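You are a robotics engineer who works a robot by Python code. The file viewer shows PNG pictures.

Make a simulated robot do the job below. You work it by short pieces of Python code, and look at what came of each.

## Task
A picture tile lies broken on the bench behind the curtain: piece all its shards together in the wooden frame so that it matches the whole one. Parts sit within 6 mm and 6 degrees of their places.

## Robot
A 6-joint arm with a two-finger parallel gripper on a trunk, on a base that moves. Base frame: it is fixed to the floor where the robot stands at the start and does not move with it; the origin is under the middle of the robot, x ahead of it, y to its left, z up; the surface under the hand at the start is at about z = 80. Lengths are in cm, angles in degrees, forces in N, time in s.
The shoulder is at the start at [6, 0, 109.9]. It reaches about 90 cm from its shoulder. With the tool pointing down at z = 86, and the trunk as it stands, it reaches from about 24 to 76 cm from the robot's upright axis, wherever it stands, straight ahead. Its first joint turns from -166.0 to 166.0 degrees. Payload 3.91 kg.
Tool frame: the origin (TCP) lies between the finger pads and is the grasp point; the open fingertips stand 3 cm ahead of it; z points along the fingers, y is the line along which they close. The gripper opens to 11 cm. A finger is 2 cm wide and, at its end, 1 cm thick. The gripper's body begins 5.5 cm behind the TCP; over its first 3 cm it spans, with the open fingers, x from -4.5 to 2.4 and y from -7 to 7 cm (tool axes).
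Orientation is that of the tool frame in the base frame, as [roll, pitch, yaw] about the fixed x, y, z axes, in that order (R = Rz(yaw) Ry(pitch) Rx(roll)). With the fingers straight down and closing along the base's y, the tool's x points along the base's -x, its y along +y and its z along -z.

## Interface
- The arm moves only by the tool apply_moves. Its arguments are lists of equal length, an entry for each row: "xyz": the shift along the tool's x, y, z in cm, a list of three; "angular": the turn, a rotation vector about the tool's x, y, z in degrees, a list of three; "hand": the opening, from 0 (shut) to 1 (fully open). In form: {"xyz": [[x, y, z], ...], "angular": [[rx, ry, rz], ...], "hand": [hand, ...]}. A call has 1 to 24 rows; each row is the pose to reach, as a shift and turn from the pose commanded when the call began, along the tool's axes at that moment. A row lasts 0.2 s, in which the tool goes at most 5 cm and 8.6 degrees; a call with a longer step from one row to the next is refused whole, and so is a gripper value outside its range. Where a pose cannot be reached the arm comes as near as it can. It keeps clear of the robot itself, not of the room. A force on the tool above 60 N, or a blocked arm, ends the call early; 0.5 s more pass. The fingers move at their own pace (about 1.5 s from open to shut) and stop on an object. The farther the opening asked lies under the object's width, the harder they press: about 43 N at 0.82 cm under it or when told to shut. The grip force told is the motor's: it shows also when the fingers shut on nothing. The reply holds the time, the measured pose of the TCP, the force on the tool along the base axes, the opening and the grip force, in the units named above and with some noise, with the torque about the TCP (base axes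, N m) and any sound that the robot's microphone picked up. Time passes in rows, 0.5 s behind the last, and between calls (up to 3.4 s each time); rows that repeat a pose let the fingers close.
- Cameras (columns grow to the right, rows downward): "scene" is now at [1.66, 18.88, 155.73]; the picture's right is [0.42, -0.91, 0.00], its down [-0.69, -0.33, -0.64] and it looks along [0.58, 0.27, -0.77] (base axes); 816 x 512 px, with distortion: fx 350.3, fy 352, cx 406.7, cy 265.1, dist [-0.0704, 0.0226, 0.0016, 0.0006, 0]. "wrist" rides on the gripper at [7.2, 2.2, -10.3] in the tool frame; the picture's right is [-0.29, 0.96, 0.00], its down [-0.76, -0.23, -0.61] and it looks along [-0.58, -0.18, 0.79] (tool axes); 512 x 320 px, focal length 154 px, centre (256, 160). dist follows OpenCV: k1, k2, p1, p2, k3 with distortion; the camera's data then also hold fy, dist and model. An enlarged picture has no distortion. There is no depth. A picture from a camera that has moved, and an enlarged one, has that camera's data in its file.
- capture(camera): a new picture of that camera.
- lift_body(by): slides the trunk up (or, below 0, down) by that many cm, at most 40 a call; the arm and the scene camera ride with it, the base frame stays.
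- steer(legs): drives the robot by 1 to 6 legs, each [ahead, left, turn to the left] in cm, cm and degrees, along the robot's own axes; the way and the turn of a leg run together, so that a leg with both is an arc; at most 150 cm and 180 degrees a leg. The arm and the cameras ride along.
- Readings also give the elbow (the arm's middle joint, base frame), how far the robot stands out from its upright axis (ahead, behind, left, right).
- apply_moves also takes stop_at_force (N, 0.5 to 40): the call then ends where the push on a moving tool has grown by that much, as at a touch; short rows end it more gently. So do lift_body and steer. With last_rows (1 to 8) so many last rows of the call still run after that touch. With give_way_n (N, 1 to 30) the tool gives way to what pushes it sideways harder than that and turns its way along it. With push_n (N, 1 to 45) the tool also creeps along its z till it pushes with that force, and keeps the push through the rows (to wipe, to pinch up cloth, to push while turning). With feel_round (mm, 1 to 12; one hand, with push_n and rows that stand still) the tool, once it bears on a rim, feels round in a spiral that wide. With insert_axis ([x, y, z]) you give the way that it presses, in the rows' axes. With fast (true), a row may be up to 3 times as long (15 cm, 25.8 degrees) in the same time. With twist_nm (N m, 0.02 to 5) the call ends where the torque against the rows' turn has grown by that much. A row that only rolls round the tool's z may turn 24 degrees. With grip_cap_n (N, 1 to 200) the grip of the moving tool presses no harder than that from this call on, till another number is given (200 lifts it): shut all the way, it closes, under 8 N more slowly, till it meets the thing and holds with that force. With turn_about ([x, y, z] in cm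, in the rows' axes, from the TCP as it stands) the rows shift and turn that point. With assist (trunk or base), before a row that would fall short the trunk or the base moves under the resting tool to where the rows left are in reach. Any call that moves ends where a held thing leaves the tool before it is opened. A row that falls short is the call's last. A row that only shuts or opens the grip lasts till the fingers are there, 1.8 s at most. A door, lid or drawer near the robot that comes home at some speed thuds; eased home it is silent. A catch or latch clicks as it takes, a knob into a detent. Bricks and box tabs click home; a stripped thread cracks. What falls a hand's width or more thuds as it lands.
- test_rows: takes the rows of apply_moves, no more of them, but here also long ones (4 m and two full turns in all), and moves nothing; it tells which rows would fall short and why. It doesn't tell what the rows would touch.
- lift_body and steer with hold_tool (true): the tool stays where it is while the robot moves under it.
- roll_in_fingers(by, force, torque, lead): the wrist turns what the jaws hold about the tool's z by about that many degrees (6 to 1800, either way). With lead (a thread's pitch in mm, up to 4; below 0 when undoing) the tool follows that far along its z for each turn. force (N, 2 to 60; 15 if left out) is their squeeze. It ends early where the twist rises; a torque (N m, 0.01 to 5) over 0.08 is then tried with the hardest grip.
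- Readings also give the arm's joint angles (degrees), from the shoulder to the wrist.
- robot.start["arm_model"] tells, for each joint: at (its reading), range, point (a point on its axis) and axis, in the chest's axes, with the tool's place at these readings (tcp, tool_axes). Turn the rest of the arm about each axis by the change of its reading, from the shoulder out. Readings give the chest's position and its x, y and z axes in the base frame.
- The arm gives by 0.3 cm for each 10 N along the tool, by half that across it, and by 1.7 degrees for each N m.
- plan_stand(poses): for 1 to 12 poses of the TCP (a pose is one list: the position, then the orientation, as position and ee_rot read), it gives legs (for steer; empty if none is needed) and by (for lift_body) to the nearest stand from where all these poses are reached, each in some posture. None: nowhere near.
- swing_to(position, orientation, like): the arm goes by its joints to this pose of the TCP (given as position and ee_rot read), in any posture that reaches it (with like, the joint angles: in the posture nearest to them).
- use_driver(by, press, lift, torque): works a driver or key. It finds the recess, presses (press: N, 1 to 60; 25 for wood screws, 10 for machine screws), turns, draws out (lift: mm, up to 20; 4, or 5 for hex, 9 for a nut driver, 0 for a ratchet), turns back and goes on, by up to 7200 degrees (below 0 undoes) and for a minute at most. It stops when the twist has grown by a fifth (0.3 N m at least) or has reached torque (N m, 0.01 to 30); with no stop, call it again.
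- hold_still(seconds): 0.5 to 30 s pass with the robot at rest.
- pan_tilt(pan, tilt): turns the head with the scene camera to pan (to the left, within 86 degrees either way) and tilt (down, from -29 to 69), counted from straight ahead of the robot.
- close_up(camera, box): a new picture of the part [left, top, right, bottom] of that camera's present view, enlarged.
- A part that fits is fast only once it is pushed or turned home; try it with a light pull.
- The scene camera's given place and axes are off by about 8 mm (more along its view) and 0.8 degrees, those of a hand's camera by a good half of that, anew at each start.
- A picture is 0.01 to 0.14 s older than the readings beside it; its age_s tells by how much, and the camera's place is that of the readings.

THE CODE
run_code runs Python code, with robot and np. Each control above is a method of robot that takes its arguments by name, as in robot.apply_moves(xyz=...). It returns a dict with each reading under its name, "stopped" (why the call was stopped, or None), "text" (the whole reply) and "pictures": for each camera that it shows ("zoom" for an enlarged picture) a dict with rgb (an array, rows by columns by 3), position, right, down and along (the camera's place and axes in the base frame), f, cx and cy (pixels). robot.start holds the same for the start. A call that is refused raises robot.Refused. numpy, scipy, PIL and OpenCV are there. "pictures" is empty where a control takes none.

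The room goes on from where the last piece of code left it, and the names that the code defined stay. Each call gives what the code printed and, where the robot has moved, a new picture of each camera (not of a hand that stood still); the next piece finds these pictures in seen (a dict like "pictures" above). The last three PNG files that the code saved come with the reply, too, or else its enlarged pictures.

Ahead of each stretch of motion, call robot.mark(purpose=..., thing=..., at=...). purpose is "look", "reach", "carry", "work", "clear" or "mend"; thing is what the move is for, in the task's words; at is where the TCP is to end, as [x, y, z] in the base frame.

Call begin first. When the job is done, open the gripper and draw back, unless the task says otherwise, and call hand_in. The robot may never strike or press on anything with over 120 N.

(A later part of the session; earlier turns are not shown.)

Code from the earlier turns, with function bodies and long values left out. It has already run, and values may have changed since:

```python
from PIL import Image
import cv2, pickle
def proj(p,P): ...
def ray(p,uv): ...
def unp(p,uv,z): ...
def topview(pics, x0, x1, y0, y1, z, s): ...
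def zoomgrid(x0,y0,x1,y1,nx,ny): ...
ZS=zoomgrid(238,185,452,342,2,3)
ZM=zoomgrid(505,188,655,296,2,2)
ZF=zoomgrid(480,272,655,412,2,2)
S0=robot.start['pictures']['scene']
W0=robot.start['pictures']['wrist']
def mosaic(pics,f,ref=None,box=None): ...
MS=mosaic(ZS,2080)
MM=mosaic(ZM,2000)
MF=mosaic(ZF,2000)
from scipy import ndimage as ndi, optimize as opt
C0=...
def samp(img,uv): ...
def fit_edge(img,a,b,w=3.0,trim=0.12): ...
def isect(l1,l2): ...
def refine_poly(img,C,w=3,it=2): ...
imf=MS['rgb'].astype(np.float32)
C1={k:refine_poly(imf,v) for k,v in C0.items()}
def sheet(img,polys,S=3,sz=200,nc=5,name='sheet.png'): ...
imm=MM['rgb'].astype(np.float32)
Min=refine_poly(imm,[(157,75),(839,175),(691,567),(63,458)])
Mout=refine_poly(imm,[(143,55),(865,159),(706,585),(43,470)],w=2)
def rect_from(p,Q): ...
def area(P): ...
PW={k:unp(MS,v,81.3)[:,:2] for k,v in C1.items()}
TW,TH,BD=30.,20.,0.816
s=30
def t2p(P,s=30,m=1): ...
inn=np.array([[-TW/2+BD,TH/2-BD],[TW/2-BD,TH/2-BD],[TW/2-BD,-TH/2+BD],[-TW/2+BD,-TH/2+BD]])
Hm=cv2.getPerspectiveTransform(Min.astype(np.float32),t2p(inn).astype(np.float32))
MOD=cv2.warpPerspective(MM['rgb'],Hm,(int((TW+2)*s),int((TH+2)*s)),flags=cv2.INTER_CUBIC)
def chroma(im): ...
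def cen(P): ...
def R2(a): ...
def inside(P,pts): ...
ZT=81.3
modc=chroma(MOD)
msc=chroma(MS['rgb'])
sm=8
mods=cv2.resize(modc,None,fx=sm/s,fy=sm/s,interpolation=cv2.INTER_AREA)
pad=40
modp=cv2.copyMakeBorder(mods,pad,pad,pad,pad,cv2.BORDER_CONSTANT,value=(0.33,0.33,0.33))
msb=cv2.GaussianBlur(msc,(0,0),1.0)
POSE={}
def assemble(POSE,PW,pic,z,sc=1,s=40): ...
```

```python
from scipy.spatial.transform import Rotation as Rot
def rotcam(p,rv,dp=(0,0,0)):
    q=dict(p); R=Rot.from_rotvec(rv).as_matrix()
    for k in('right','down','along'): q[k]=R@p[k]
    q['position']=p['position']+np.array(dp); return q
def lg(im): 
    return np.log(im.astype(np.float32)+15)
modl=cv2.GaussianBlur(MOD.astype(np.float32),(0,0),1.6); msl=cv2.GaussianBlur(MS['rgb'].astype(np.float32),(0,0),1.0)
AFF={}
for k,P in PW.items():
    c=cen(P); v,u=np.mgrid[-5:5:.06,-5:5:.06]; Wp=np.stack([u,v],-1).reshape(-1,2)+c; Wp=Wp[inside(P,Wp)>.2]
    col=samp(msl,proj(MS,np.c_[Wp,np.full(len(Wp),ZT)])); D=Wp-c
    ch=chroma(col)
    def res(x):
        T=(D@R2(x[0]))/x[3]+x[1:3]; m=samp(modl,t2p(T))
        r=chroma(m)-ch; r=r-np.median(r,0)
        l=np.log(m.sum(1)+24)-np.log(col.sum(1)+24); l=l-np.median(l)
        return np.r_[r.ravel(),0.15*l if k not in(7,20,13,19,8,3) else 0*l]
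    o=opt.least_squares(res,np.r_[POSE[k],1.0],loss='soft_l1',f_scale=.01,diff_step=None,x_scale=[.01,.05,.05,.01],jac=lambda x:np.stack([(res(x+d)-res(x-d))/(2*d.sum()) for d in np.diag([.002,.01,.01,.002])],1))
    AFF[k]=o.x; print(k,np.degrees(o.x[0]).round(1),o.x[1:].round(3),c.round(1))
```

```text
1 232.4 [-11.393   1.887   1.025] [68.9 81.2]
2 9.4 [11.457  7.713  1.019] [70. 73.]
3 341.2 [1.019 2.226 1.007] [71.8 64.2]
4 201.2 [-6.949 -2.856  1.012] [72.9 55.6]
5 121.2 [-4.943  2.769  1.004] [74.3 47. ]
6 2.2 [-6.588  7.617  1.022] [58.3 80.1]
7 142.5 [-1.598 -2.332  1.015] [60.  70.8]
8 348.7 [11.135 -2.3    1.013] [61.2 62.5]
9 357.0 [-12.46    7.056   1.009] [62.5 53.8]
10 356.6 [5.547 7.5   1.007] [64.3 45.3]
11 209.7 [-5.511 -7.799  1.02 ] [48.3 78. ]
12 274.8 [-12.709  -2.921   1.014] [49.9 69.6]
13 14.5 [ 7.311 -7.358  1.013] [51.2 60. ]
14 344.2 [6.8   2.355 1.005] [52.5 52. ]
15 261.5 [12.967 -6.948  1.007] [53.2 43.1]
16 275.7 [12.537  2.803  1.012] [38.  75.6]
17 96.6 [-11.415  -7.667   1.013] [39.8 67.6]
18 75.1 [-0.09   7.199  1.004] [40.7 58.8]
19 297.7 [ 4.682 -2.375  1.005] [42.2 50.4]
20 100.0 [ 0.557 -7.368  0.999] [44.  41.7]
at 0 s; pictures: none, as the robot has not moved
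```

```python
DATA={}
for k,P in PW.items():
    c=cen(P); v,u=np.mgrid[-5:5:.07,-5:5:.07]; Wp=np.stack([u,v],-1).reshape(-1,2)+c; Wp=Wp[inside(P,Wp)>.18]
    uv=proj(MS,np.c_[Wp,np.full(len(Wp),ZT)]); DATA[k]=(uv,samp(msl,uv))
ks=list(PW)
def res_k(k,g,x):
    cam=rotcam(MS,[g[0],g[1],0]); uv,col=DATA[k]
    P=unp(cam,C1[k],g[2])[:,:2]; D=unp(cam,uv,g[2])[:,:2]-cen(P)
    T=D@R2(x[0])+x[1:3]; T=T*[1,g[3]]; m=samp(modl,t2p(T))
    r=chroma(m)-chroma(col); r=r-np.median(r,0)
    l=np.log(m.sum(1)+24)-np.log(col.sum(1)+24); l=l-np.median(l)
    return np.r_[r.ravel(),0.15*l if k not in(7,20,13,19,8,3) else 0*l]
g=np.array([0,0,82.,1.]); X={k:AFF[k][:3].copy() for k in ks}
for it in range(8):
    N=4+3*len(ks); A=np.zeros((N,N)); b=np.zeros(N); cost=0
    for i,k in enumerate(ks):
        r=res_k(k,g,X[k]); w=1/np.sqrt(1+(r/.01)**2)
        J=[(res_k(k,g+d,X[k])-res_k(k,g-d,X[k]))/(2*d.sum()) for d in np.diag([.002,.002,.2,.001])]+[(res_k(k,g,X[k]+d)-res_k(k,g,X[k]-d))/(2*d.sum()) for d in np.diag([.003,.01,.01])]
        J=np.stack(J,1); idx=np.r_[0:4,4+3*i:7+3*i]; A[np.ix_(idx,idx)]+=(J*w[:,None]).T@J; b[idx]+=(J*w[:,None]).T@r; cost+=(w*r*r).sum()
    d=-np.linalg.solve(A+1e-9*np.eye(N),b); g=g+d[:4]
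    for i,k in enumerate(ks): X[k]=X[k]+d[4+3*i:7+3*i]
    print(round(cost,3),np.degrees(g[:2]).round(3),g[2:].round(4))
cam=rotcam(MS,[g[0],g[1],0]); PW2={k:unp(cam,C1[k],g[2])[:,:2] for k in ks}
TP={k:(PW2[k]-cen(PW2[k]))@R2(X[k][0])+X[k][1:] for k in ks}
TP={k:(v if area(v)>0 else v[::-1]) for k,v in TP.items()}
def seams(TP):
    out=[]
    for a in TP:
        for i in range(len(TP[a])):
            p,q=TP[a][i],TP[a][(i+1)%len(TP[a])]; t=(q-p)/np.linalg.norm(q-p); n=np.array([t[1],-t[0]])
            for b in TP:
                if b<=a: continue
                for j in range(len(TP[b])):
                    r,s_=TP[b][j],TP[b][(j+1)%len(TP[b])]
                    if np.linalg.norm(r-q)<.45 and np.linalg.norm(s_-p)<.45 and (s_-r)@t<0: out.append((a,i,b,j,np.linalg.norm(q-p),(s_-p)@n,(r-q)@n))
    return out
SE=seams(TP)
for e in SE: print(e[0],e[2],np.round(e[4:],3))
allp=np.vstack(list(TP.values())); print(allp.min(0),allp.max(0), np.mean([(e[5]+e[6])/2 for e in SE if e[4]>2]))
Image.fromarray(assemble(X,PW2,cam,g[2])).save('asm.png')
imF=MF['rgb'].astype(np.float32)
FO=refine_poly(imF,[(160,41),(940,259),(982,789),(55,484)],w=2); FI=refine_poly(imF,[(191,79),(898,281),(926,724),(111,456)],w=2)
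camF=rotcam(MF,[g[0],g[1],0])
for Q in (FO,FI):
    P=unp(camF,Q,g[2]-.3); print(Q.round(1),P.round(2),np.linalg.norm(P-np.roll(P,-1,0),axis=1).round(2),rect_from(MF,Q))
```

```text
25.296 [-0.485 -0.172] [81.8534  1.0017]
24.007 [-0.652 -0.198] [81.7371  1.0016]
23.857 [-0.73  -0.199] [81.6622  1.0014]
23.827 [-0.768 -0.198] [81.6252  1.0014]
23.821 [-0.789 -0.195] [81.6044  1.0014]
23.82 [-0.8   -0.192] [81.5895  1.0014]
23.819 [-0.806 -0.19 ] [81.5806  1.0013]
23.82 [-0.81  -0.189] [81.5752  1.0013]
1 4 [2.373 0.038 0.031]
1 5 [3.453 0.066 0.067]
1 6 [1.044 0.071 0.024]
1 9 [5.803 0.073 0.084]
1 12 [5.736 0.09  0.082]
2 10 [4.769 0.041 0.042]
2 14 [1.003 0.051 0.04 ]
2 16 [6.204 0.086 0.072]
3 5 [3.162 0.034 0.049]
3 7 [4.051 0.181 0.12 ]
3 19 [2.721 0.093 0.094]
3 14 [3.512 0.063 0.084]
3 10 [0.621 0.049 0.058]
3 18 [5.166 0.08  0.089]
4 11 [4.453 0.083 0.041]
4 7 [4.802 0.067 0.083]
4 5 [3.39  0.084 0.064]
4 12 [3.274 0.028 0.097]
4 17 [2.269 0.045 0.06 ]
5 18 [2.568 0.04  0.051]
5 6 [5.536 0.082 0.071]
5 7 [2.984 0.07  0.06 ]
6 9 [5.288 0.073 0.071]
6 18 [3.868 0.065 0.081]
7 19 [2.834 0.089 0.095]
7 11 [0.677 0.036 0.08 ]
7 20 [5.124 0.046 0.056]
8 14 [2.09  0.063 0.073]
8 19 [2.843 0.036 0.052]
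8 13 [3.274 0.183 0.023]
8 15 [5.666 0.075 0.08 ]
8 16 [5.269 0.059 0.082]
10 18 [5.121 0.066 0.07 ]
10 14 [4.571 0.069 0.073]
11 20 [4.347 0.054 0.061]
11 17 [4.088 0.088 0.103]
12 17 [5.37  0.024 0.039]
13 19 [4.392 0.023 0.035]
13 20 [3.988 0.05  0.127]
13 15 [4.378 0.084 0.118]
14 19 [4.831 0.071 0.077]
14 16 [4.063 0.104 0.097]
19 20 [2.98  0.066 0.05 ]
[-15.03658267  -9.99442165] [15.02075017 10.00835843] 0.0709987902886063
[[158.7  38.4]
 [939.8 258.7]
 [983.2 787.9]
 [ 56.5 482. ]] [[ 66.16  17.69  81.28]
 [ 69.06 -16.34  81.28]
 [ 45.22 -18.39  81.28]
 [ 42.24  15.64  81.28]] [34.15 23.93 34.17 24.01] (np.float64(1.4271802172909862), np.float64(90.34212002571292))
[[189.3  77.5]
 [897.7 278.2]
 [927.  724.3]
 [113.7 459.5]] [[ 64.51  15.81  81.28]
 [ 67.19 -14.7   81.28]
 [ 46.84 -16.45  81.28]
 [ 44.18  13.83  81.28]] [30.62 20.43 30.4  20.43] (np.float64(1.5215827390754721), np.float64(89.26739735559173))
at 0 s; pictures: asm.png
```

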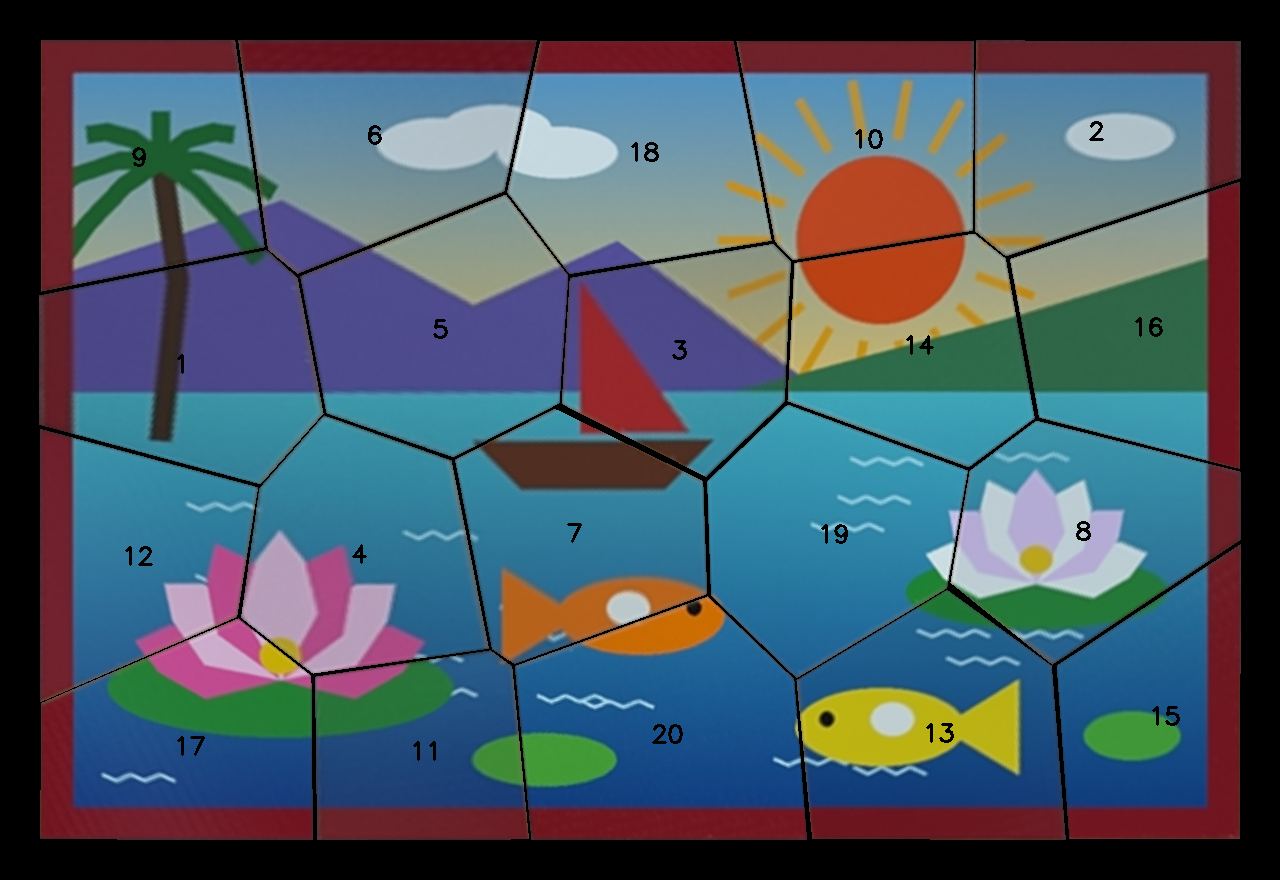

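```python
for i in range(3):
    r=robot.capture(camera='wrist'); p=r['pictures']['wrist']; print(r.keys(),r['text'],p['position'],p['right'],p['down'],p['along'])
def wzoom(box):
    r=robot.close_up(camera='wrist',box=[int(b) for b in box]); return r['pictures']['zoom']
WA=[wzoom([a,b,a+112,b+70]) for a in (215,290,380) for b in (10,60,110)]
print([(p['f'],p['cx'],p['cy'],p['rgb'].shape) for p in WA[:2]])
WM0=mosaic(WA,WA[0]['f']); Image.fromarray(WM0['rgb']).save('w0.png')
fz=[wzoom([140,135,236,215]),wzoom([305,105,401,185])]
Image.fromarray(np.hstack([f['rgb'] for f in fz])).save('fing.png')
r=robot.close_up(camera='scene',box=[630,260,790,360]); Image.fromarray(r['pictures']['zoom']['rgb']).save('fing2.png'); SG0=r['pictures']['zoom']
```

```text
dict_keys(['stopped', 'text', 'taken', 'pictures']) taken [ 38.88  -5.92 121.12] [2.909e-01 9.568e-01 6.000e-04] [ 0.7602 -0.2315  0.6071] [ 0.5809 -0.1762 -0.7947]
dict_keys(['stopped', 'text', 'taken', 'pictures']) taken [ 38.88  -5.92 121.12] [2.909e-01 9.568e-01 6.000e-04] [ 0.7602 -0.2315  0.6071] [ 0.5809 -0.1762 -0.7947]
dict_keys(['stopped', 'text', 'taken', 'pictures']) taken [ 38.88  -5.92 121.12] [2.909e-01 9.568e-01 6.000e-04] [ 0.7602 -0.2315  0.6071] [ 0.5809 -0.1762 -0.7947]
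[(705.3, 187.4, 685.7, (320, 512, 3)), (705.3, 187.4, 457.1, (320, 512, 3))]
at 0 s; pictures: w0.png, fing.png, fing2.png
```

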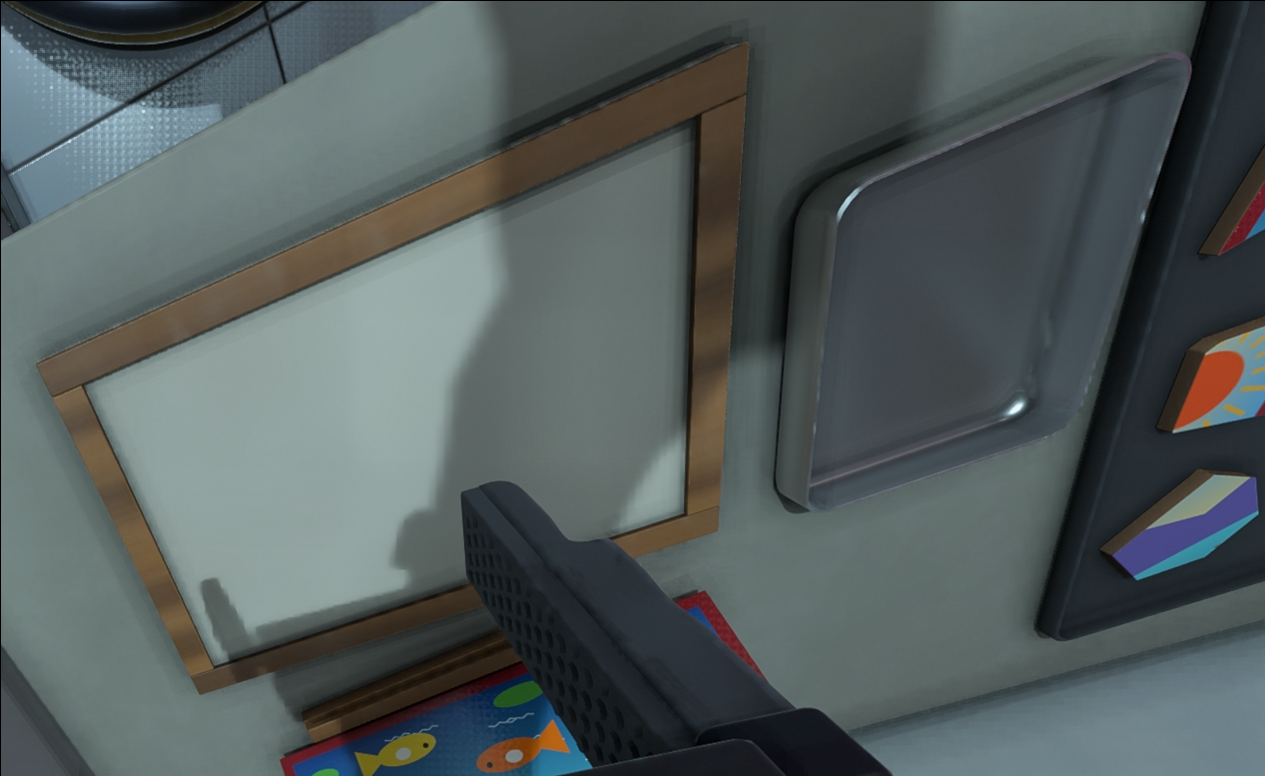

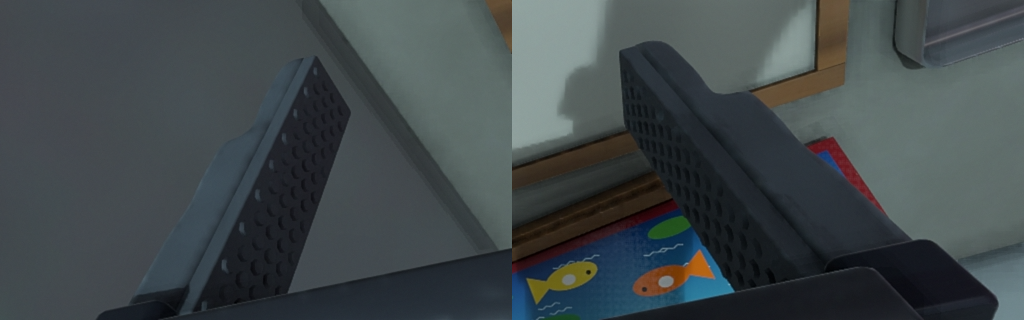

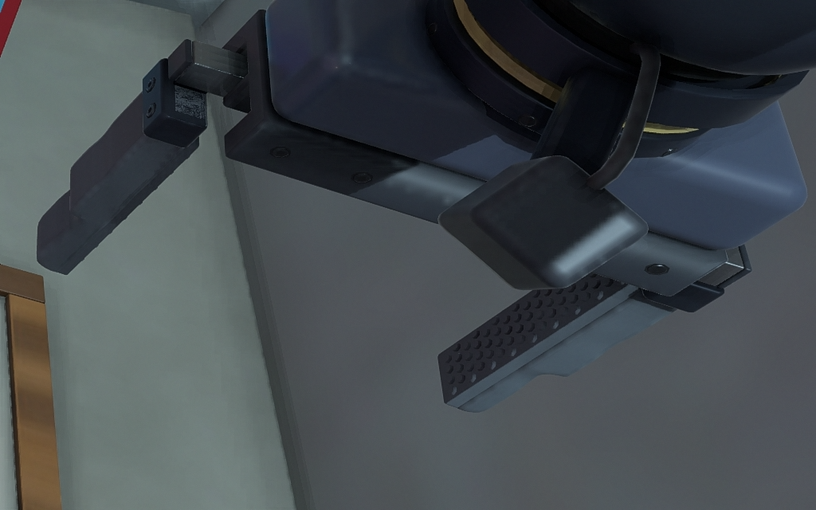

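```python
# shared vertex graph
pts=[(k,i,TP[k][i]) for k in ks for i in range(len(TP[k]))]
VV=[];VID={}
for k,i,p in pts:
    for j,v in enumerate(VV):
        if np.linalg.norm(np.mean(v,0)-p)<.33: v.append(p);VID[k,i]=j;break
    else: VV.append([p]);VID[k,i]=len(VV)-1
V0=np.array([np.mean(v,0) for v in VV]); print(len(V0),[len(v) for v in VV])
def inset(P,d):
    n=len(P); d=np.broadcast_to(d,(n,)); ls=[]
    for i in range(n):
        a,b=P[i],P[(i+1)%n]; t=(b-a)/np.linalg.norm(b-a); nn=np.array([-t[1],t[0]]); ls.append((a+nn*d[i],b+nn*d[i]))
    return np.array([isect(ls[i-1],ls[i]) for i in range(n)])
GAP=.076
def cells(V):
    V=V.copy(); 
    V[:,0]=np.where(abs(V0[:,0])>14.8,np.sign(V0[:,0])*(15+GAP/2),V[:,0]); V[:,1]=np.where(abs(V0[:,1])>9.8,np.sign(V0[:,1])*(10+GAP/2),V[:,1])
    return {k:inset(V[[VID[k,i] for i in range(len(TP[k]))]],GAP/2) for k in ks}
def rigid(A,B):
    ca,cb=A.mean(0),B.mean(0); a=A-ca;b=B-cb; th=np.arctan2((a[:,0]*b[:,1]-a[:,1]*b[:,0]).sum(),(a*b).sum()); return th,cb-R2(th)@ca
def resV(x):
    C=cells(x.reshape(-1,2)); r=[]
    for k in ks:
        th,t=rigid(C[k],TP[k]); r.append((C[k]@R2(th).T+t-TP[k]).ravel()); r.append(.3*(C[k]-TP[k]).ravel())
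    return np.concatenate(r+[1e-3*(x-V0.ravel())])
o=opt.least_squares(resV,V0.ravel(),loss='soft_l1',f_scale=.015); CELL=cells(o.x.reshape(-1,2)); VG=o.x.reshape(-1,2)
for k in ks:
    th,t=rigid(CELL[k],TP[k]); print(k,np.abs(CELL[k]@R2(th).T+t-TP[k]).max().round(3),end='; ')
CEN={k:cen(CELL[k]) for k in ks}; SH={k:CELL[k]-CEN[k] for k in ks}
# fingertip corners seen by the wrist camera
Rt=Rot.from_euler('xyz',[-180,0,180],degrees=True).as_matrix()
def camaxes(p): return np.c_[p['right'],p['down'],p['along']]
print(); print(Rt.T@camaxes(W0))
tcp=W0['position']-Rt@[7.2,2.2,-10.3]
for f,sy in zip(fz,(-1,1)):
    print([proj(f,tcp+Rt@[sx,5.5*sy,3]).round(1) for sx in(1,-1)],f['f'])
a=fz[0]['rgb'][30:150,270:390]; b=fz[1]['rgb'][25:145,70:190]
Image.fromarray(cv2.resize(np.clip(np.hstack([a,b]).astype(float)*2,0,255).astype(np.uint8),None,fx=6,fy=6,interpolation=cv2.INTER_CUBIC)).save('fing.png')
```

```text
42 [3, 3, 3, 3, 2, 2, 2, 3, 3, 2, 1, 3, 3, 3, 3, 3, 3, 3, 3, 3, 3, 3, 2, 2, 3, 3, 3, 3, 3, 3, 2, 2, 1, 2, 2, 2, 2, 3, 2, 2, 1, 1]
1 0.039; 2 0.032; 3 0.019; 4 0.033; 5 0.031; 6 0.031; 7 0.064; 8 0.077; 9 0.008; 10 0.011; 11 0.012; 12 0.011; 13 0.03; 14 0.008; 15 0.018; 16 0.019; 17 0.014; 18 0.011; 19 0.018; 20 0.015; 
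[[-2.909e-01 -7.602e-01 -5.809e-01]
 [ 9.568e-01 -2.315e-01 -1.762e-01]
 [-6.000e-04 -6.071e-01  7.947e-01]]
[array([306.6,  37.3]), array([343.5,  97.8])] 617.1
[array([92.9, 32.7]), array([ 99.5, 111. ])] 617.1
at 0 s; pictures: fing.png
```

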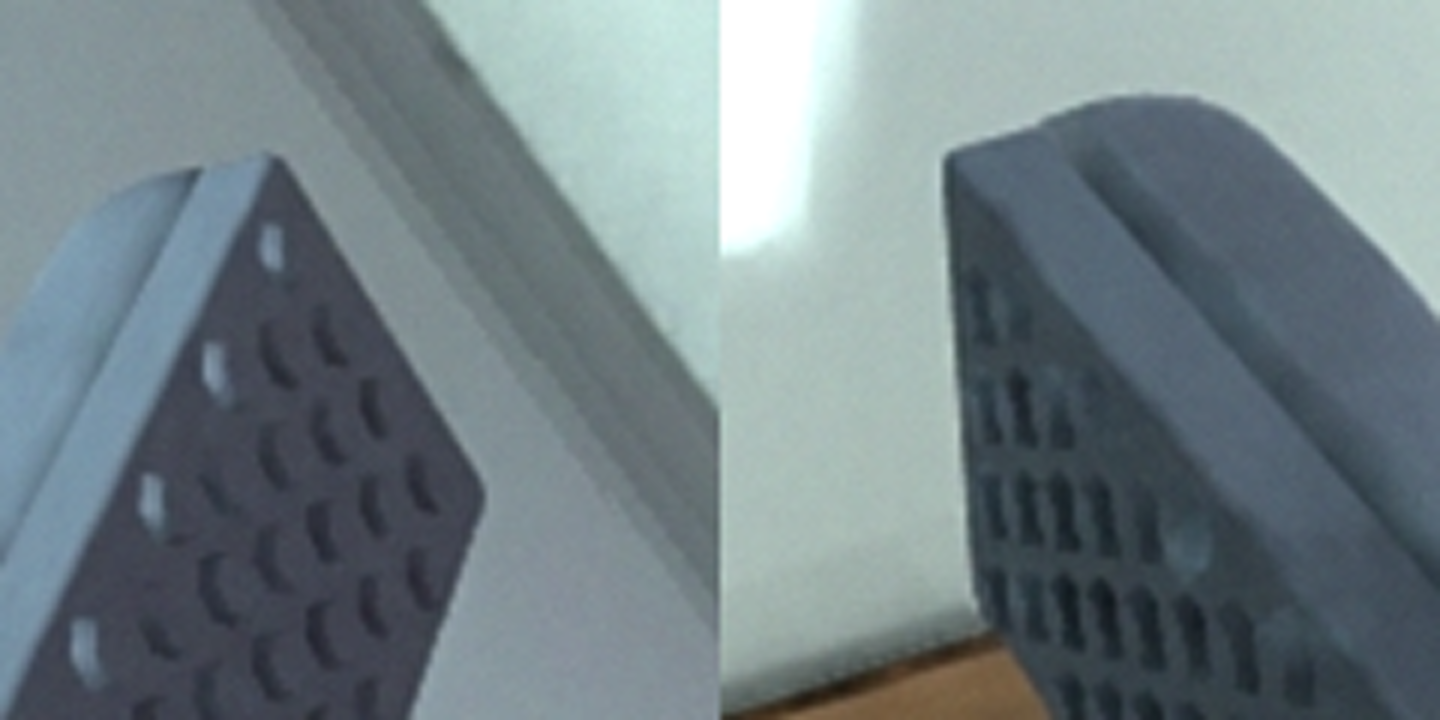

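```python
# shard poses on the mat (first estimate): world = R(a) @ SH + c ; shard frame has (u right, v up)
def shard_corr(k):
    Q=C1[k]; P=PW2[k]
    return Q if area(P)>0 else Q[::-1]
C1s={k:shard_corr(k) for k in ks}   # image corners in the order of SH
MP={}
for k in ks:
    th,t=rigid(SH[k],unp(cam,C1s[k],g[2])[:,:2]); MP[k]=np.r_[t,th]
def place(P,ps): return P@R2(ps[2]).T+ps[:2]
def clipx(P,a,b):
    def cl(P,s,c):
        o=[]
        for i in range(len(P)):
            p,q=P[i],P[(i+1)%len(P)]; dp,dq=s*(p[0]-c),s*(q[0]-c)
            if dp>=0:o.append(p)
            if dp*dq<0:o.append(p+(q-p)*dp/(dp-dq))
        return np.array(o)
    return cl(cl(P,1,a),-1,b)
def pdist(A,B):
    # separation of two convex polygons (negative: overlap)
    best=-1e9
    for P,Q in((A,B),(B,A)):
        sg=np.sign(area(P))
        for i in range(len(P)):
            e=P[(i+1)%len(P)]-P[i]; n=sg*np.array([e[1],-e[0]])/np.linalg.norm(e); best=max(best,((Q-P[i])@n).min())
    return best
def fingers(G,extra=0.0,th=1.0):
    # finger footprints in shard frame
    out=[]
    for y0,sg in((G['y0'],-1),(G['y1'],1)):
        F=np.array([[G['s']-1,y0+sg*extra],[G['s']+1,y0+sg*extra],[G['s']+1,y0+sg*(extra+th)],[G['s']-1,y0+sg*(extra+th)]])
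        out.append(F@R2(G['phi']).T)
    return out
def grasps(k):
    P=SH[k]; out=[]
    for e in range(len(P)):
        a,b=P[e],P[(e+1)%len(P)]; phi=np.arctan2(*(b-a)[::-1]); Q=P@R2(phi); ea,eb=Q[e,0],Q[(e+1)%len(P),0]; y0=Q[e,1]
        if eb-ea<1.2: continue
        best=None
        for s_ in np.arange(-1.5,1.51,.05):
            sc=[]
            for ds in(-.2,0,.2):
                lo,hi=max(ea,s_+ds-1),min(eb,s_+ds+1)
                if hi-lo<.8: sc.append(-9);continue
                C=clipx(Q,s_+ds-1,s_+ds+1); j=C[:,1].argmax(); xt=C[j,0]
                if abs(abs(xt-s_-ds)-1)>1e-6: m=min(xt-lo,hi-xt); typ='vertex'; al=0
                else:
                    sg=np.sign(xt-s_-ds); C2=clipx(Q,xt-.06*sg-.01,xt-.06*sg+.01); al=np.degrees(np.arctan((C[j,1]-C2[:,1].max())/.05)); typ='slant'
                    m=min(xt-lo,hi-xt,0)-al/50
                sc.append(m)
                if ds==0: info=dict(k=k,e=e,phi=phi,s=s_,y0=y0,y1=C[j,1],typ=typ,al=al,xt=xt)
            if min(sc)<-1: continue
            info['m']=min(sc); info['score']=min(min(sc),.4)-.3*abs(s_)
            if best is None or info['score']>best['score']: best=info
        if best and best['score']>-.65: out.append(best)
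    return out
GR={k:grasps(k) for k in ks}
for k in ks:
    for G in GR[k]:
        Fm=[place(F,MP[k]) for F in fingers(G,0,1.0)]
        G['room']=min(pdist(F,place(SH[j],MP[j])) for F in Fm for j in ks if j!=k)
        G['under']=sorted({j for F in fingers(G,0,1.3) for j in ks if j!=k and pdist(F+CEN[k],CELL[j])<.05})
        print(k,'e',G['e'],'phi %4.0f s %5.2f w %.2f %s al %.0f xt %5.2f m %5.2f sc %5.2f room %.2f'%(np.degrees(G['phi']),G['s'],G['y1']-G['y0'],G['typ'],G['al'],G['xt'],G['m'],G['score'],G['room']),G['under'])
```

```text
5, 12]
1 e 5 phi  -15 s  0.85 w 5.68 vertex al 0 xt  1.22 m  0.43 sc  0.14 room 1.15 [6, 9, 12]
2 e 0 phi  -90 s  0.75 w 6.61 vertex al 0 xt  1.14 m  0.41 sc  0.17 room 2.43 [10, 16]
2 e 2 phi   19 s -1.50 w 5.36 vertex al 0 xt -2.17 m  0.13 sc -0.32 room 1.48 [10, 16]
2 e 3 phi   90 s  0.05 w 6.61 slant al 0 xt -0.95 m -0.00 sc -0.02 room 2.43 [10]
2 e 4 phi  180 s  0.00 w 4.96 slant al 19 xt  1.00 m -0.37 sc -0.37 room 1.28 [16]
3 e 0 phi  -94 s  0.65 w 5.58 vertex al 0 xt  1.05 m  0.40 sc  0.20 room 2.02 [5, 7, 14, 19]
3 e 1 phi  -27 s  0.45 w 5.99 vertex al 0 xt  0.82 m  0.43 sc  0.26 room 2.84 [7, 10, 18]
3 e 2 phi   44 s -0.30 w 5.96 vertex al 0 xt -0.71 m  0.39 sc  0.30 room 1.55 [5, 18, 19]
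3 e 3 phi   87 s  0.10 w 5.57 slant al 2 xt -0.90 m -0.03 sc -0.06 room 2.38 [5, 14]
3 e 5 phi -171 s  0.00 w 5.50 vertex al 0 xt -0.08 m  0.72 sc  0.40 room 1.23 [7, 18, 19]
4 e 0 phi    8 s -0.05 w 6.34 vertex al 0 xt -0.43 m  0.42 sc  0.39 room 0.60 [1, 5, 11]
4 e 1 phi  101 s -0.55 w 5.95 vertex al 0 xt -0.94 m  0.41 sc  0.24 room 3.39 [7, 12, 17]
4 e 2 phi  161 s  0.00 w 6.18 vertex al 0 xt  0.18 m  0.62 sc  0.40 room 1.17 [5, 11, 17]
4 e 3 phi -132 s  0.00 w 6.93 vertex al 0 xt -0.37 m  0.43 sc  0.40 room 2.91 [1, 7, 11, 12, 20]
4 e 4 phi  -99 s  1.25 w 6.26 vertex al 0 xt  1.80 m  0.21 sc -0.16 room 3.04 [7, 11, 12, 17, 20]
4 e 5 phi  -38 s  0.00 w 6.34 vertex al 0 xt  0.32 m  0.48 sc  0.40 room 1.46 [5, 7, 11, 17]
5 e 0 phi  127 s  0.00 w 6.87 vertex al 0 xt  0.11 m  0.69 sc  0.40 room 2.68 [1, 3, 4, 18]
5 e 1 phi -158 s  0.50 w 5.62 vertex al 0 xt  0.91 m  0.39 sc  0.24 room 2.29 [4, 6, 7]
5 e 2 phi  -79 s -0.35 w 6.57 vertex al 0 xt -0.73 m  0.42 sc  0.30 room 1.88 [1, 3, 18]
5 e 3 phi  -19 s  0.00 w 6.63 vertex al 0 xt  0.37 m  0.43 sc  0.40 room 2.27 [4, 6, 18]
5 e 4 phi   27 s  0.00 w 5.63 slant al 5 xt -1.00 m -0.12 sc -0.12 room 1.74 [6, 7]
5 e 5 phi   86 s  0.65 w 6.68 vertex al 0 xt  1.06 m  0.39 sc  0.19 room 1.80 [1, 3, 6, 9, 18]
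6 e 0 phi  -82 s -1.40 w 7.40 vertex al 0 xt -1.79 m  0.41 sc -0.02 room 1.81 [9, 18]
6 e 2 phi   22 s  0.00 w 5.44 slant al 22 xt -1.00 m -0.44 sc -0.44 room 2.35 [5]
6 e 3 phi   78 s  1.20 w 7.30 vertex al 0 xt  1.59 m  0.41 sc  0.04 room 2.21 [9, 18]
6 e 4 phi  180 s  1.50 w 5.84 vertex al 0 xt  1.99 m  0.31 sc -0.14 room 1.46 [1, 5]
7 e 0 phi   92 s  0.00 w 6.05 slant al 9 xt  1.00 m -0.19 sc -0.19 room 2.44 [4, 19]
7 e 1 phi  153 s  0.00 w 6.24 vertex al 0 xt -0.06 m  0.74 sc  0.40 room 2.26 [3, 4, 11, 20]
7 e 2 phi -153 s  0.20 w 5.69 slant al 7 xt -0.80 m -0.15 sc -0.21 room 0.93 [5, 20]
7 e 3 phi  -79 s -0.30 w 6.00 vertex al 0 xt -0.69 m  0.41 sc  0.31 room 2.67 [3, 4, 19]
7 e 5 phi   20 s  0.25 w 5.67 vertex al 0 xt  0.62 m  0.43 sc  0.32 room 1.30 [3, 5, 20]
8 e 0 phi -144 s  0.50 w 5.30 slant al 3 xt -0.50 m -0.07 sc -0.22 room 1.21 [14, 15, 19]
8 e 1 phi -100 s -0.10 w 6.95 vertex al 0 xt -0.48 m  0.42 sc  0.37 room 2.86 [14, 15, 19]
8 e 2 phi  -37 s  0.00 w 6.14 slant al 23 xt  1.00 m -0.45 sc -0.45 room 2.42 [13, 16]
8 e 3 phi   34 s  0.15 w 5.31 vertex al 0 xt  0.54 m  0.41 sc  0.35 room 0.76 [14, 15, 16]
8 e 4 phi   90 s  1.00 w 7.03 slant al 10 xt  0.00 m -0.21 sc -0.51 room 2.03 [14, 16, 19]
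8 e 5 phi  166 s  0.00 w 5.80 vertex al 0 xt -0.04 m  0.76 sc  0.40 room 1.11 [13, 15, 16]
9 e 0 phi  -90 s  0.00 w 5.44 slant al 8 xt  1.00 m -0.16 sc -0.16 room 3.27 [6]
9 e 1 phi   11 s -1.50 w 6.17 vertex al 0 xt -1.93 m  0.37 sc -0.08 room 1.46 [1]
9 e 2 phi   98 s  0.00 w 5.43 slant al 8 xt -1.00 m -0.16 sc -0.16 room 3.25 [6]
9 e 3 phi  180 s  0.00 w 5.99 slant al 11 xt  1.00 m -0.22 sc -0.22 room 1.80 [1]
10 e 0 phi  -79 s -1.50 w 5.82 vertex al 0 xt -1.92 m  0.38 sc -0.07 room 2.17 [2, 18]
10 e 2 phi    9 s  0.00 w 5.37 slant al 9 xt -1.00 m -0.19 sc -0.19 room 2.13 [14]
10 e 3 phi   90 s  0.00 w 5.63 slant al 11 xt  1.00 m -0.22 sc -0.22 room 2.41 [2, 18]
10 e 4 phi  180 s  1.35 w 5.49 vertex al 0 xt  1.74 m  0.41 sc -0.01 room 1.96 [3, 14]
11 e 0 phi   95 s -1.50 w 5.28 vertex al 0 xt -1.94 m  0.36 sc -0.09 room 3.62 [17, 20]
11 e 2 phi -172 s  0.00 w 4.62 slant al 8 xt -1.00 m -0.16 sc -0.16 room 2.75 [4]
11 e 3 phi  -89 s  0.00 w 5.21 slant al 5 xt  1.00 m -0.09 sc -0.09 room 3.29 [17, 20]
11 e 4 phi    0 s  1.35 w 4.73 vertex al 0 xt  1.76 m  0.39 sc -0.02 room 1.83 [4, 7]
12 e 0 phi   23 s -0.45 w 6.28 vertex al 0 xt -0.82 m  0.43 sc  0.27 room 2.08 [1, 17]
12 e 1 phi   81 s  0.00 w 5.32 slant al 9 xt  1.00 m -0.18 sc -0.18 room 1.87 [4]
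12 e 2 phi  165 s  0.85 w 6.59 vertex al 0 xt  1.25 m  0.40 sc  0.14 room 2.79 [1, 17]
12 e 3 phi  -90 s -1.35 w 5.44 vertex al 0 xt -1.74 m  0.41 sc -0.00 room 1.69 [1, 4]
13 e 0 phi -149 s -1.10 w 6.89 vertex al 0 xt -1.48 m  0.42 sc  0.07 room 2.22 [15, 19]
13 e 1 phi  -85 s  0.00 w 6.37 slant al 0 xt -1.00 m -0.01 sc -0.01 room 2.37 [15, 20]
13 e 2 phi    0 s  0.00 w 6.27 vertex al 0 xt  0.37 m  0.43 sc  0.40 room 1.45 [8, 19]
13 e 3 phi   95 s  0.00 w 6.37 slant al 0 xt  1.00 m -0.01 sc -0.01 room 2.38 [15, 20]
13 e 4 phi  143 s  0.50 w 7.07 vertex al 0 xt  0.87 m  0.43 sc  0.25 room 0.54 [8, 20]
14 e 0 phi  -93 s  0.00 w 6.04 slant al 13 xt  1.00 m -0.26 sc -0.26 room 2.33 [3, 16]
14 e 1 phi  -20 s  0.10 w 5.54 vertex al 0 xt  0.48 m  0.42 sc  0.37 room 2.02 [2, 10, 19]
14 e 2 phi   36 s -0.40 w 6.71 vertex al 0 xt -1.16 m -0.48 sc -0.60 room 0.90 [3, 8, 10, 18, 19]
14 e 3 phi  100 s -0.40 w 6.00 vertex al 0 xt -0.80 m  0.40 sc  0.28 room 3.11 [3, 16, 19]
14 e 5 phi -171 s -0.50 w 5.75 vertex al 0 xt -0.89 m  0.41 sc  0.25 room 1.90 [8, 10, 19]
15 e 0 phi    0 s  1.25 w 7.41 vertex al 0 xt  2.04 m  0.00 sc -0.38 room 2.05 [8]
15 e 1 phi   90 s  0.90 w 4.63 vertex al 0 xt  1.29 m  0.41 sc  0.13 room 1.99 [8, 13]
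15 e 2 phi -146 s  0.00 w 6.17 vertex al 0 xt -0.01 m  0.79 sc  0.40 room 1.84 [8]
15 e 3 phi  -85 s  0.00 w 4.60 slant al 5 xt -1.00 m -0.09 sc -0.09 room 1.95 [13]
16 e 0 phi  -14 s  1.10 w 6.98 vertex al 0 xt  1.49 m  0.41 sc  0.07 room 1.63 [2, 8]
16 e 1 phi   90 s  1.35 w 5.79 vertex al 0 xt  1.72 m  0.43 sc -0.01 room 1.26 [2, 10, 14]
16 e 2 phi -161 s -0.80 w 6.82 vertex al 0 xt -1.21 m  0.39 sc  0.15 room 3.15 [2, 8]
16 e 3 phi  -80 s  0.00 w 5.65 slant al 10 xt -1.00 m -0.21 sc -0.21 room 1.00 [14]
17 e 1 phi -157 s -1.50 w 5.82 vertex al 0 xt -2.06 m  0.24 sc -0.21 room 1.45 [11, 12]
17 e 2 phi  -90 s  0.00 w 6.81 slant al 1 xt  1.00 m -0.01 sc -0.01 room 1.07 [11]
17 e 3 phi    0 s  1.00 w 5.53 vertex al 0 xt  1.37 m  0.43 sc  0.10 room 3.43 [4, 12]
17 e 4 phi   91 s  0.00 w 6.81 slant al 1 xt -1.00 m -0.01 sc -0.01 room 1.06 [11]
18 e 0 phi  180 s  1.30 w 5.85 vertex al 0 xt  1.71 m  0.39 sc  0.00 room 2.12 [3, 5]
18 e 1 phi -102 s  0.85 w 6.73 vertex al 0 xt  1.44 m  0.21 sc -0.05 room 1.16 [3, 5, 6, 10, 14]
18 e 2 phi  -53 s -0.40 w 6.80 vertex al 0 xt -0.79 m  0.39 sc  0.27 room 0.59 [5, 6, 10]
18 e 3 phi    9 s  0.00 w 5.73 slant al 9 xt -1.00 m -0.19 sc -0.19 room 3.23 [3]
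18 e 4 phi  101 s  0.00 w 6.27 vertex al 0 xt -0.35 m  0.45 sc  0.40 room 0.73 [5, 6, 10]
19 e 0 phi  -88 s  0.00 w 6.41 slant al 12 xt -1.00 m -0.23 sc -0.23 room 0.90 [7, 8]
19 e 1 phi  -44 s  1.00 w 6.70 vertex al 0 xt  1.40 m  0.40 sc  0.10 room 1.40 [8, 13, 14, 20]
19 e 2 phi   31 s  0.40 w 5.98 vertex al 0 xt  0.80 m  0.40 sc  0.28 room 1.91 [3, 13, 14]
19 e 3 phi   80 s  0.45 w 6.37 vertex al 0 xt  0.82 m  0.43 sc  0.26 room 0.81 [3, 7, 8]
19 e 4 phi  160 s -0.10 w 6.33 vertex al 0 xt -0.49 m  0.41 sc  0.37 room 3.22 [13, 14, 20]
19 e 5 phi -136 s -0.75 w 6.07 vertex al 0 xt -1.25 m  0.27 sc  0.04 room 1.14 [3, 8, 13, 14]
20 e 0 phi  136 s  0.15 w 7.45 vertex al 0 xt  0.55 m  0.40 sc  0.35 room 2.25 [11, 19]
20 e 1 phi -160 s  0.00 w 6.01 slant al 20 xt -1.00 m -0.40 sc -0.40 room 1.90 [7]
20 e 2 phi  -85 s -0.70 w 6.92 vertex al 0 xt -1.08 m  0.42 sc  0.19 room 1.24 [11, 13, 19]
20 e 3 phi    0 s  0.75 w 6.08 vertex al 0 xt  1.14 m  0.41 sc  0.17 room 2.25 [7, 19]
20 e 4 phi   95 s -0.10 w 6.91 slant al 0 xt  0.90 m -0.01 sc -0.04 room 1.25 [11, 13]
at 0 s; pictures: none, as the robot has not moved
```

```python
r=robot.close_up(camera='scene',box=[230,290,470,440]); B1=r['pictures']['zoom']
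r=robot.close_up(camera='scene',box=[390,362,630,512]); B2=r['pictures']['zoom']
r=robot.close_up(camera='wrist',box=[170,0,330,100]); B3=r['pictures']['zoom']
```

```text
at 0 s; pictures: 034_zoom.png, 035_zoom.png, 036_zoom.png
```

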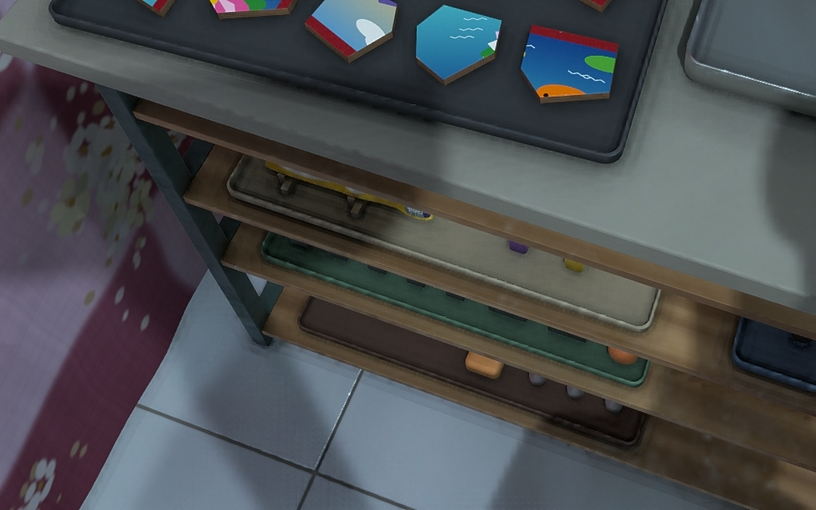

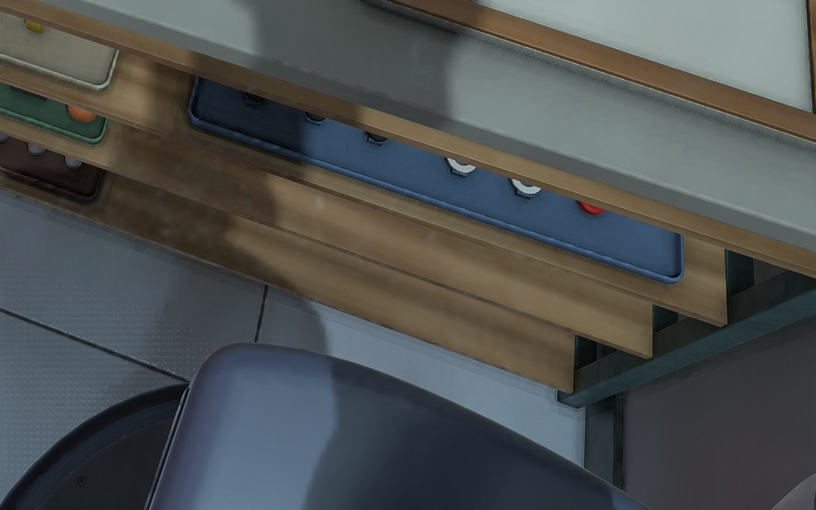

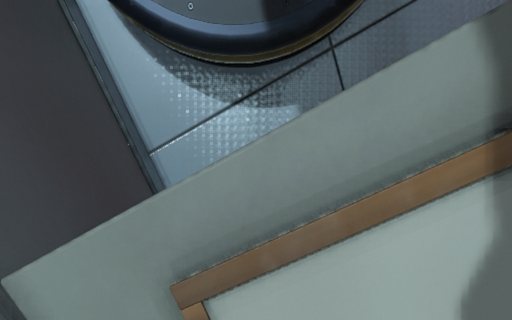

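```python
def cc(p): return rotcam(p,[g[0],g[1],0])
print('legs',unp(cc(B1),(266,347),0).round(1),unp(cc(B1),(251,338),0).round(1),unp(cc(B2),(581,408),0).round(1),unp(cc(B2),(558,400),0).round(1))
print('low shelf z=10',unp(cc(B1),(264,332),10).round(1),unp(cc(B2),(572,392),10).round(1))
print('top edge',[unp(cc(S0),uv,80).round(1) for uv in[(226,301),(705,452)]])
print('curtain foot',[unp(cc(B1),uv,3).round(1) for uv in[(208,268),(140,400),(82,508)]],[unp(cc(S0),uv,3).round(1) for uv in[(250,445),(218,510)]])
def tri(obs):
    A=np.zeros((3,3));b=np.zeros(3)
    for p,uv in obs:
        d=ray(p,uv);d=d/np.linalg.norm(d);M=np.eye(3)-np.outer(d,d);A+=M;b+=M@p['position']
    P=np.linalg.solve(A,b); return P.round(2),[np.round((proj(p,P)-uv)/p['f']*np.linalg.norm(P-p['position']),2) for p,uv in obs]
for a,b in zip(FO,[(718,530),(200,694),(37,364),(749,42)]): print('frame',tri([(cc(MF),a),(WM0,b)]))
print('model bl',tri([(cc(MM),Mout[3]),(WM0,(704,591))])); print('model br',tri([(cc(MM),Mout[2]),(WM0,(281,760))]))
# model tile corners in 3D from its known size
ok,rv,tv=cv2.solvePnP(np.c_[inn,np.zeros(4)],Min,np.array([[MM['f'],0,MM['cx']],[0,MM['f'],MM['cy']],[0,0,1]]),None,flags=cv2.SOLVEPNP_IPPE)
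c_=cc(MM); MODEL3=(camaxes(c_)@(cv2.Rodrigues(rv)[0]@np.array([[-15,10,0],[15,10,0],[15,-10,0],[-15,-10,0]]).T+tv)).T+c_['position']; print(MODEL3.round(1))
print('tray',tri([(cc(S0),(436,310)),(WM0,(1188,58))]),tri([(cc(S0),(483,322)),(WM0,(850,190))]))
print({k:np.r_[MP[k][:2].round(1),np.degrees(MP[k][2]).round()].tolist() for k in ks})
```

```text
legs [33.1 80.7  0. ] [33.2 83.2  0. ] [ 46.3 -30.6   0. ] [ 46. -28.   0.]
low shelf z=10 [32.5 78.1 10. ] [ 44.6 -26.3  10. ]
top edge [array([27.7, 82.1, 80. ]), array([ 41. , -31.1,  80. ])]
curtain foot [array([37.9, 93. ,  3. ]), array([20.1, 89.9,  3. ]), array([ 7.2, 88. ,  3. ])] [array([ 5.1, 88. ,  3. ]), array([-17.6,  84. ,   3. ])]
frame (array([63.97, 17.76, 84.02]), [array([ 0.03, -0.14]), array([-0.09, -0.16])])
frame (array([ 62.84, -12.72,  88.74]), [array([-0.09, -0.54]), array([-0.28, -0.35])])
frame (array([ 44.51, -16.52,  83.19]), [array([-1.27, -1.  ]), array([-1.13, -0.23])])
frame (array([41.75, 16.03, 83.21]), [array([-0.14, -0.63]), array([-0.66, -0.66])])
model bl (array([68.15, 17.63, 83.9 ]), [array([ 0.03, -0.1 ]), array([-0.06, -0.12])])
model br (array([69.94, -9.21, 88.5 ]), [array([ 0.04, -0.14]), array([-0.05, -0.12])])
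[[ 79.2  19.7  99.6]
 [ 85.7  -9.5  99.7]
 [ 75.9 -11.8  82.4]
 [ 69.4  17.5  82.3]]
tray (array([46.82, 31.13, 84.83]), [array([ 0.02, -0.77]), array([-0.9 , -1.19])]) (array([47.9 , 19.79, 85.2 ]), [array([-0.03, -0.45]), array([-0.43, -0.52])])
{1: [68.3, 79.4, -127.0], 2: [69.5, 71.4, 9.0], 3: [71.4, 62.7, -18.0], 4: [72.6, 54.3, -158.0], 5: [74.1, 45.8, 122.0], 6: [57.8, 78.3, 2.0], 7: [59.6, 69.2, 143.0], 8: [60.8, 61.1, -11.0], 9: [62.3, 52.5, -3.0], 10: [64.2, 44.1, -3.0], 11: [47.9, 76.2, -150.0], 12: [49.6, 68.0, -85.0], 13: [51.0, 58.6, 15.0], 14: [52.4, 50.7, -16.0], 15: [53.1, 41.9, -99.0], 16: [37.8, 73.9, -84.0], 17: [39.7, 66.1, 97.0], 18: [40.6, 57.3, 75.0], 19: [42.1, 49.1, -62.0], 20: [44.0, 40.5, 100.0]}
at 0 s; pictures: none, as the robot has not moved
```

```python
def fixc(p):
    q=dict(p); q['cx']=p['cx']-.5; q['cy']=p['cy']-.5; return q
def wgrid(x0,y0,x1,y1,zoom=4,cam='wrist'):
    W,H=(512,320) if cam=='wrist' else (816,512)
    bw=int(round(W/zoom/8))*8; bh=bw*5//8
    x0,y0,x1,y1=max(0,x0),max(0,y0),min(W,x1),min(H,y1)
    ov=4 if cam=='wrist' else 12
    nx=max(1,int(np.ceil((x1-x0-ov)/(bw-ov)))); ny=max(1,int(np.ceil((y1-y0-ov)/(bh-ov))))
    xs=np.linspace(x0,x1-bw,nx) if nx>1 else [np.clip((x0+x1-bw)/2,0,W-bw)]
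    ys=np.linspace(y0,y1-bh,ny) if ny>1 else [np.clip((y0+y1-bh)/2,0,H-bh)]
    ps=[fixc(robot.close_up(camera=cam,box=[int(a),int(b),int(a)+bw,int(b)+bh])['pictures']['zoom']) for b in ys for a in xs]
    m=mosaic(ps,ps[0]['f']) if len(ps)>1 else ps[0]
    m['spread']=np.ptp([p['position'] for p in ps],axis=0); m['cam']=cam
    return m
VW0=wgrid(200,0,512,200,zoom=5.3); print(VW0['rgb'].shape,VW0['f'],VW0['spread'])
robot.mark(purpose='reach',thing='shards of the picture tile',at=[50,37.5,110.8])
r=robot.steer(legs=[[4,45.5,0]]); print(r['text'])
r=robot.pan_tilt(pan=-25,tilt=50); print(r['text'])
```

```text
(1065, 1663, 3) 822.8 [0. 0. 0.]
time_s: 2.8
position: [49.79, 37.84, 110.9]
ee_rot: [-180.0, -0.2, 179.9]
contact_force: [-0.2, 0.8, -0.2]
wrist_torque: [0.02, 0.01, -0.01]
gripper_width: 11.0
grasp_force: 0.1
joint angles: [11.6, 20.4, 0.0, 88.5, -0.1, 71.2, -11.5]
elbow: [19.24, 44.1, 144.81]
trunk travel left (down, up): [-53.9, 5.1]
robot x, y, heading: [4.1, 46.19, -0.2]
stands out: [50.5, 29.6, 29.6, 29.6]
chest position: [4.09, 46.03, 109.86]
chest axes: [[1.0, -0.0016, -0.0005], [0.0016, 1.0, 0.0], [0.0005, 0.0, 1.0]]
head pan, tilt: [25.1, 50.0]
time_s: 4.4
position: [49.8, 37.86, 110.9]
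ee_rot: [-180.0, -0.2, 179.9]
contact_force: [0.8, 0.2, 1.1]
wrist_torque: [0.01, -0.01, -0.05]
gripper_width: 11.0
grasp_force: 0.0
joint angles: [11.6, 20.3, 0.0, 88.5, 0.0, 71.2, -11.6]
elbow: [19.24, 44.1, 144.81]
trunk travel left (down, up): [-53.9, 5.1]
robot x, y, heading: [4.1, 46.18, -0.2]
stands out: [50.5, 29.6, 29.6, 29.6]
chest position: [4.1, 46.04, 109.86]
chest axes: [[1.0, -0.0016, -0.0005], [0.0016, 1.0, -0.0003], [0.0005, 0.0003, 1.0]]
head pan, tilt: [-24.9, 50.0]
at 4 s; pictures: scene, wrist, 050_zoom.png, 051_zoom.png, 052_zoom.png
```

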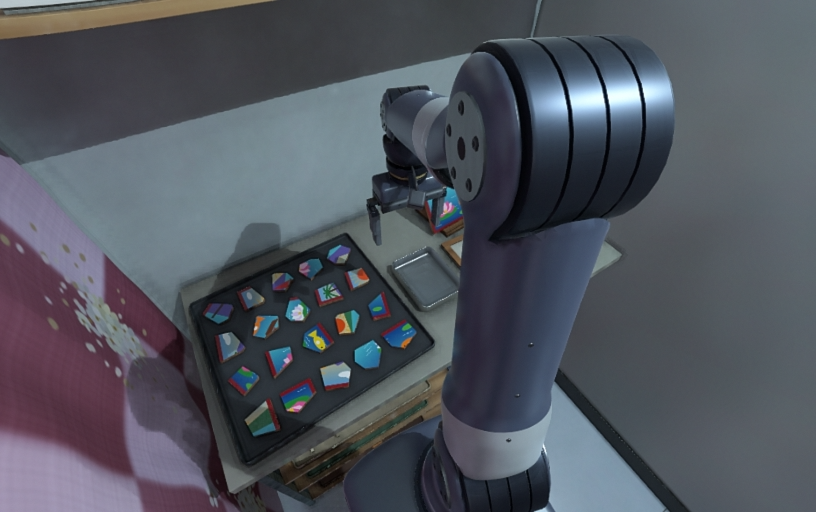

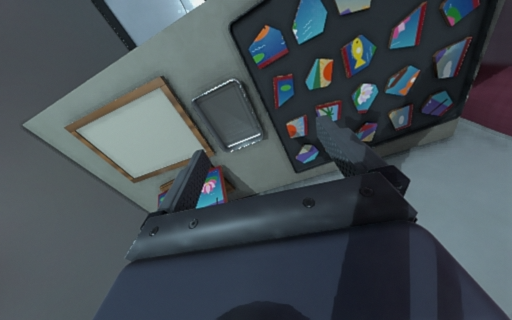

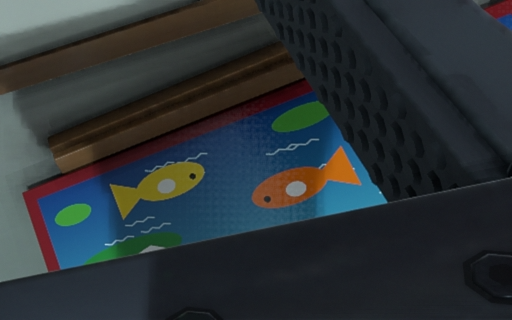

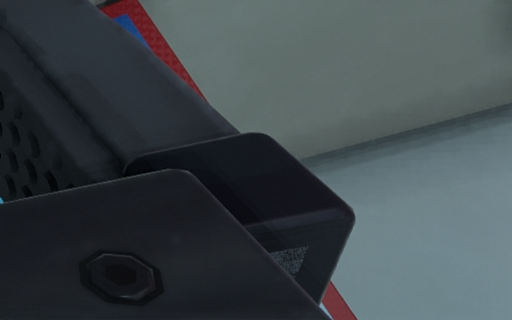

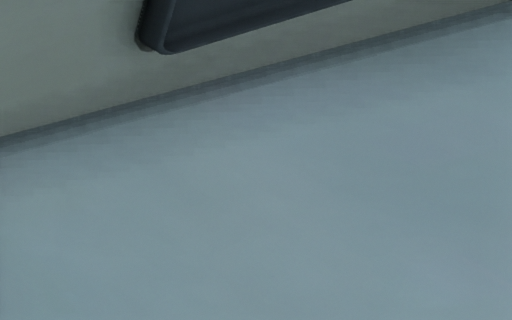

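```python
R1=r
VW1=wgrid(55,0,500,220,zoom=5.3); VS1=wgrid(195,235,430,445,zoom=6,cam='scene')
for v in(VW0,VW1,VS1): print(v['rgb'].shape,v['f'],v['position'],camaxes(v).round(4).tolist())
Image.fromarray(VW1['rgb']).save('w1.png'); Image.fromarray(VS1['rgb']).save('s1.png')
```

```text
(1065, 1663, 3) 822.8 [ 38.88  -5.92 121.12] [[0.2909, 0.7602, 0.5809], [0.9568, -0.2315, -0.1762], [0.0006, 0.6071, -0.7947]]
(1172, 2372, 3) 822.8 [ 42.78  40.02 121.12] [[0.2906, 0.7608, 0.5802], [0.9568, -0.2306, -0.1767], [-0.0007, 0.6066, -0.795]]
(1252, 1413, 3) 2023.7 [  5.69  57.81 155.73] [[-0.4232, -0.6948, 0.5815], [-0.906, 0.3242, -0.272], [0.0005, -0.642, -0.7667]]
at 4 s; pictures: s1.png
```

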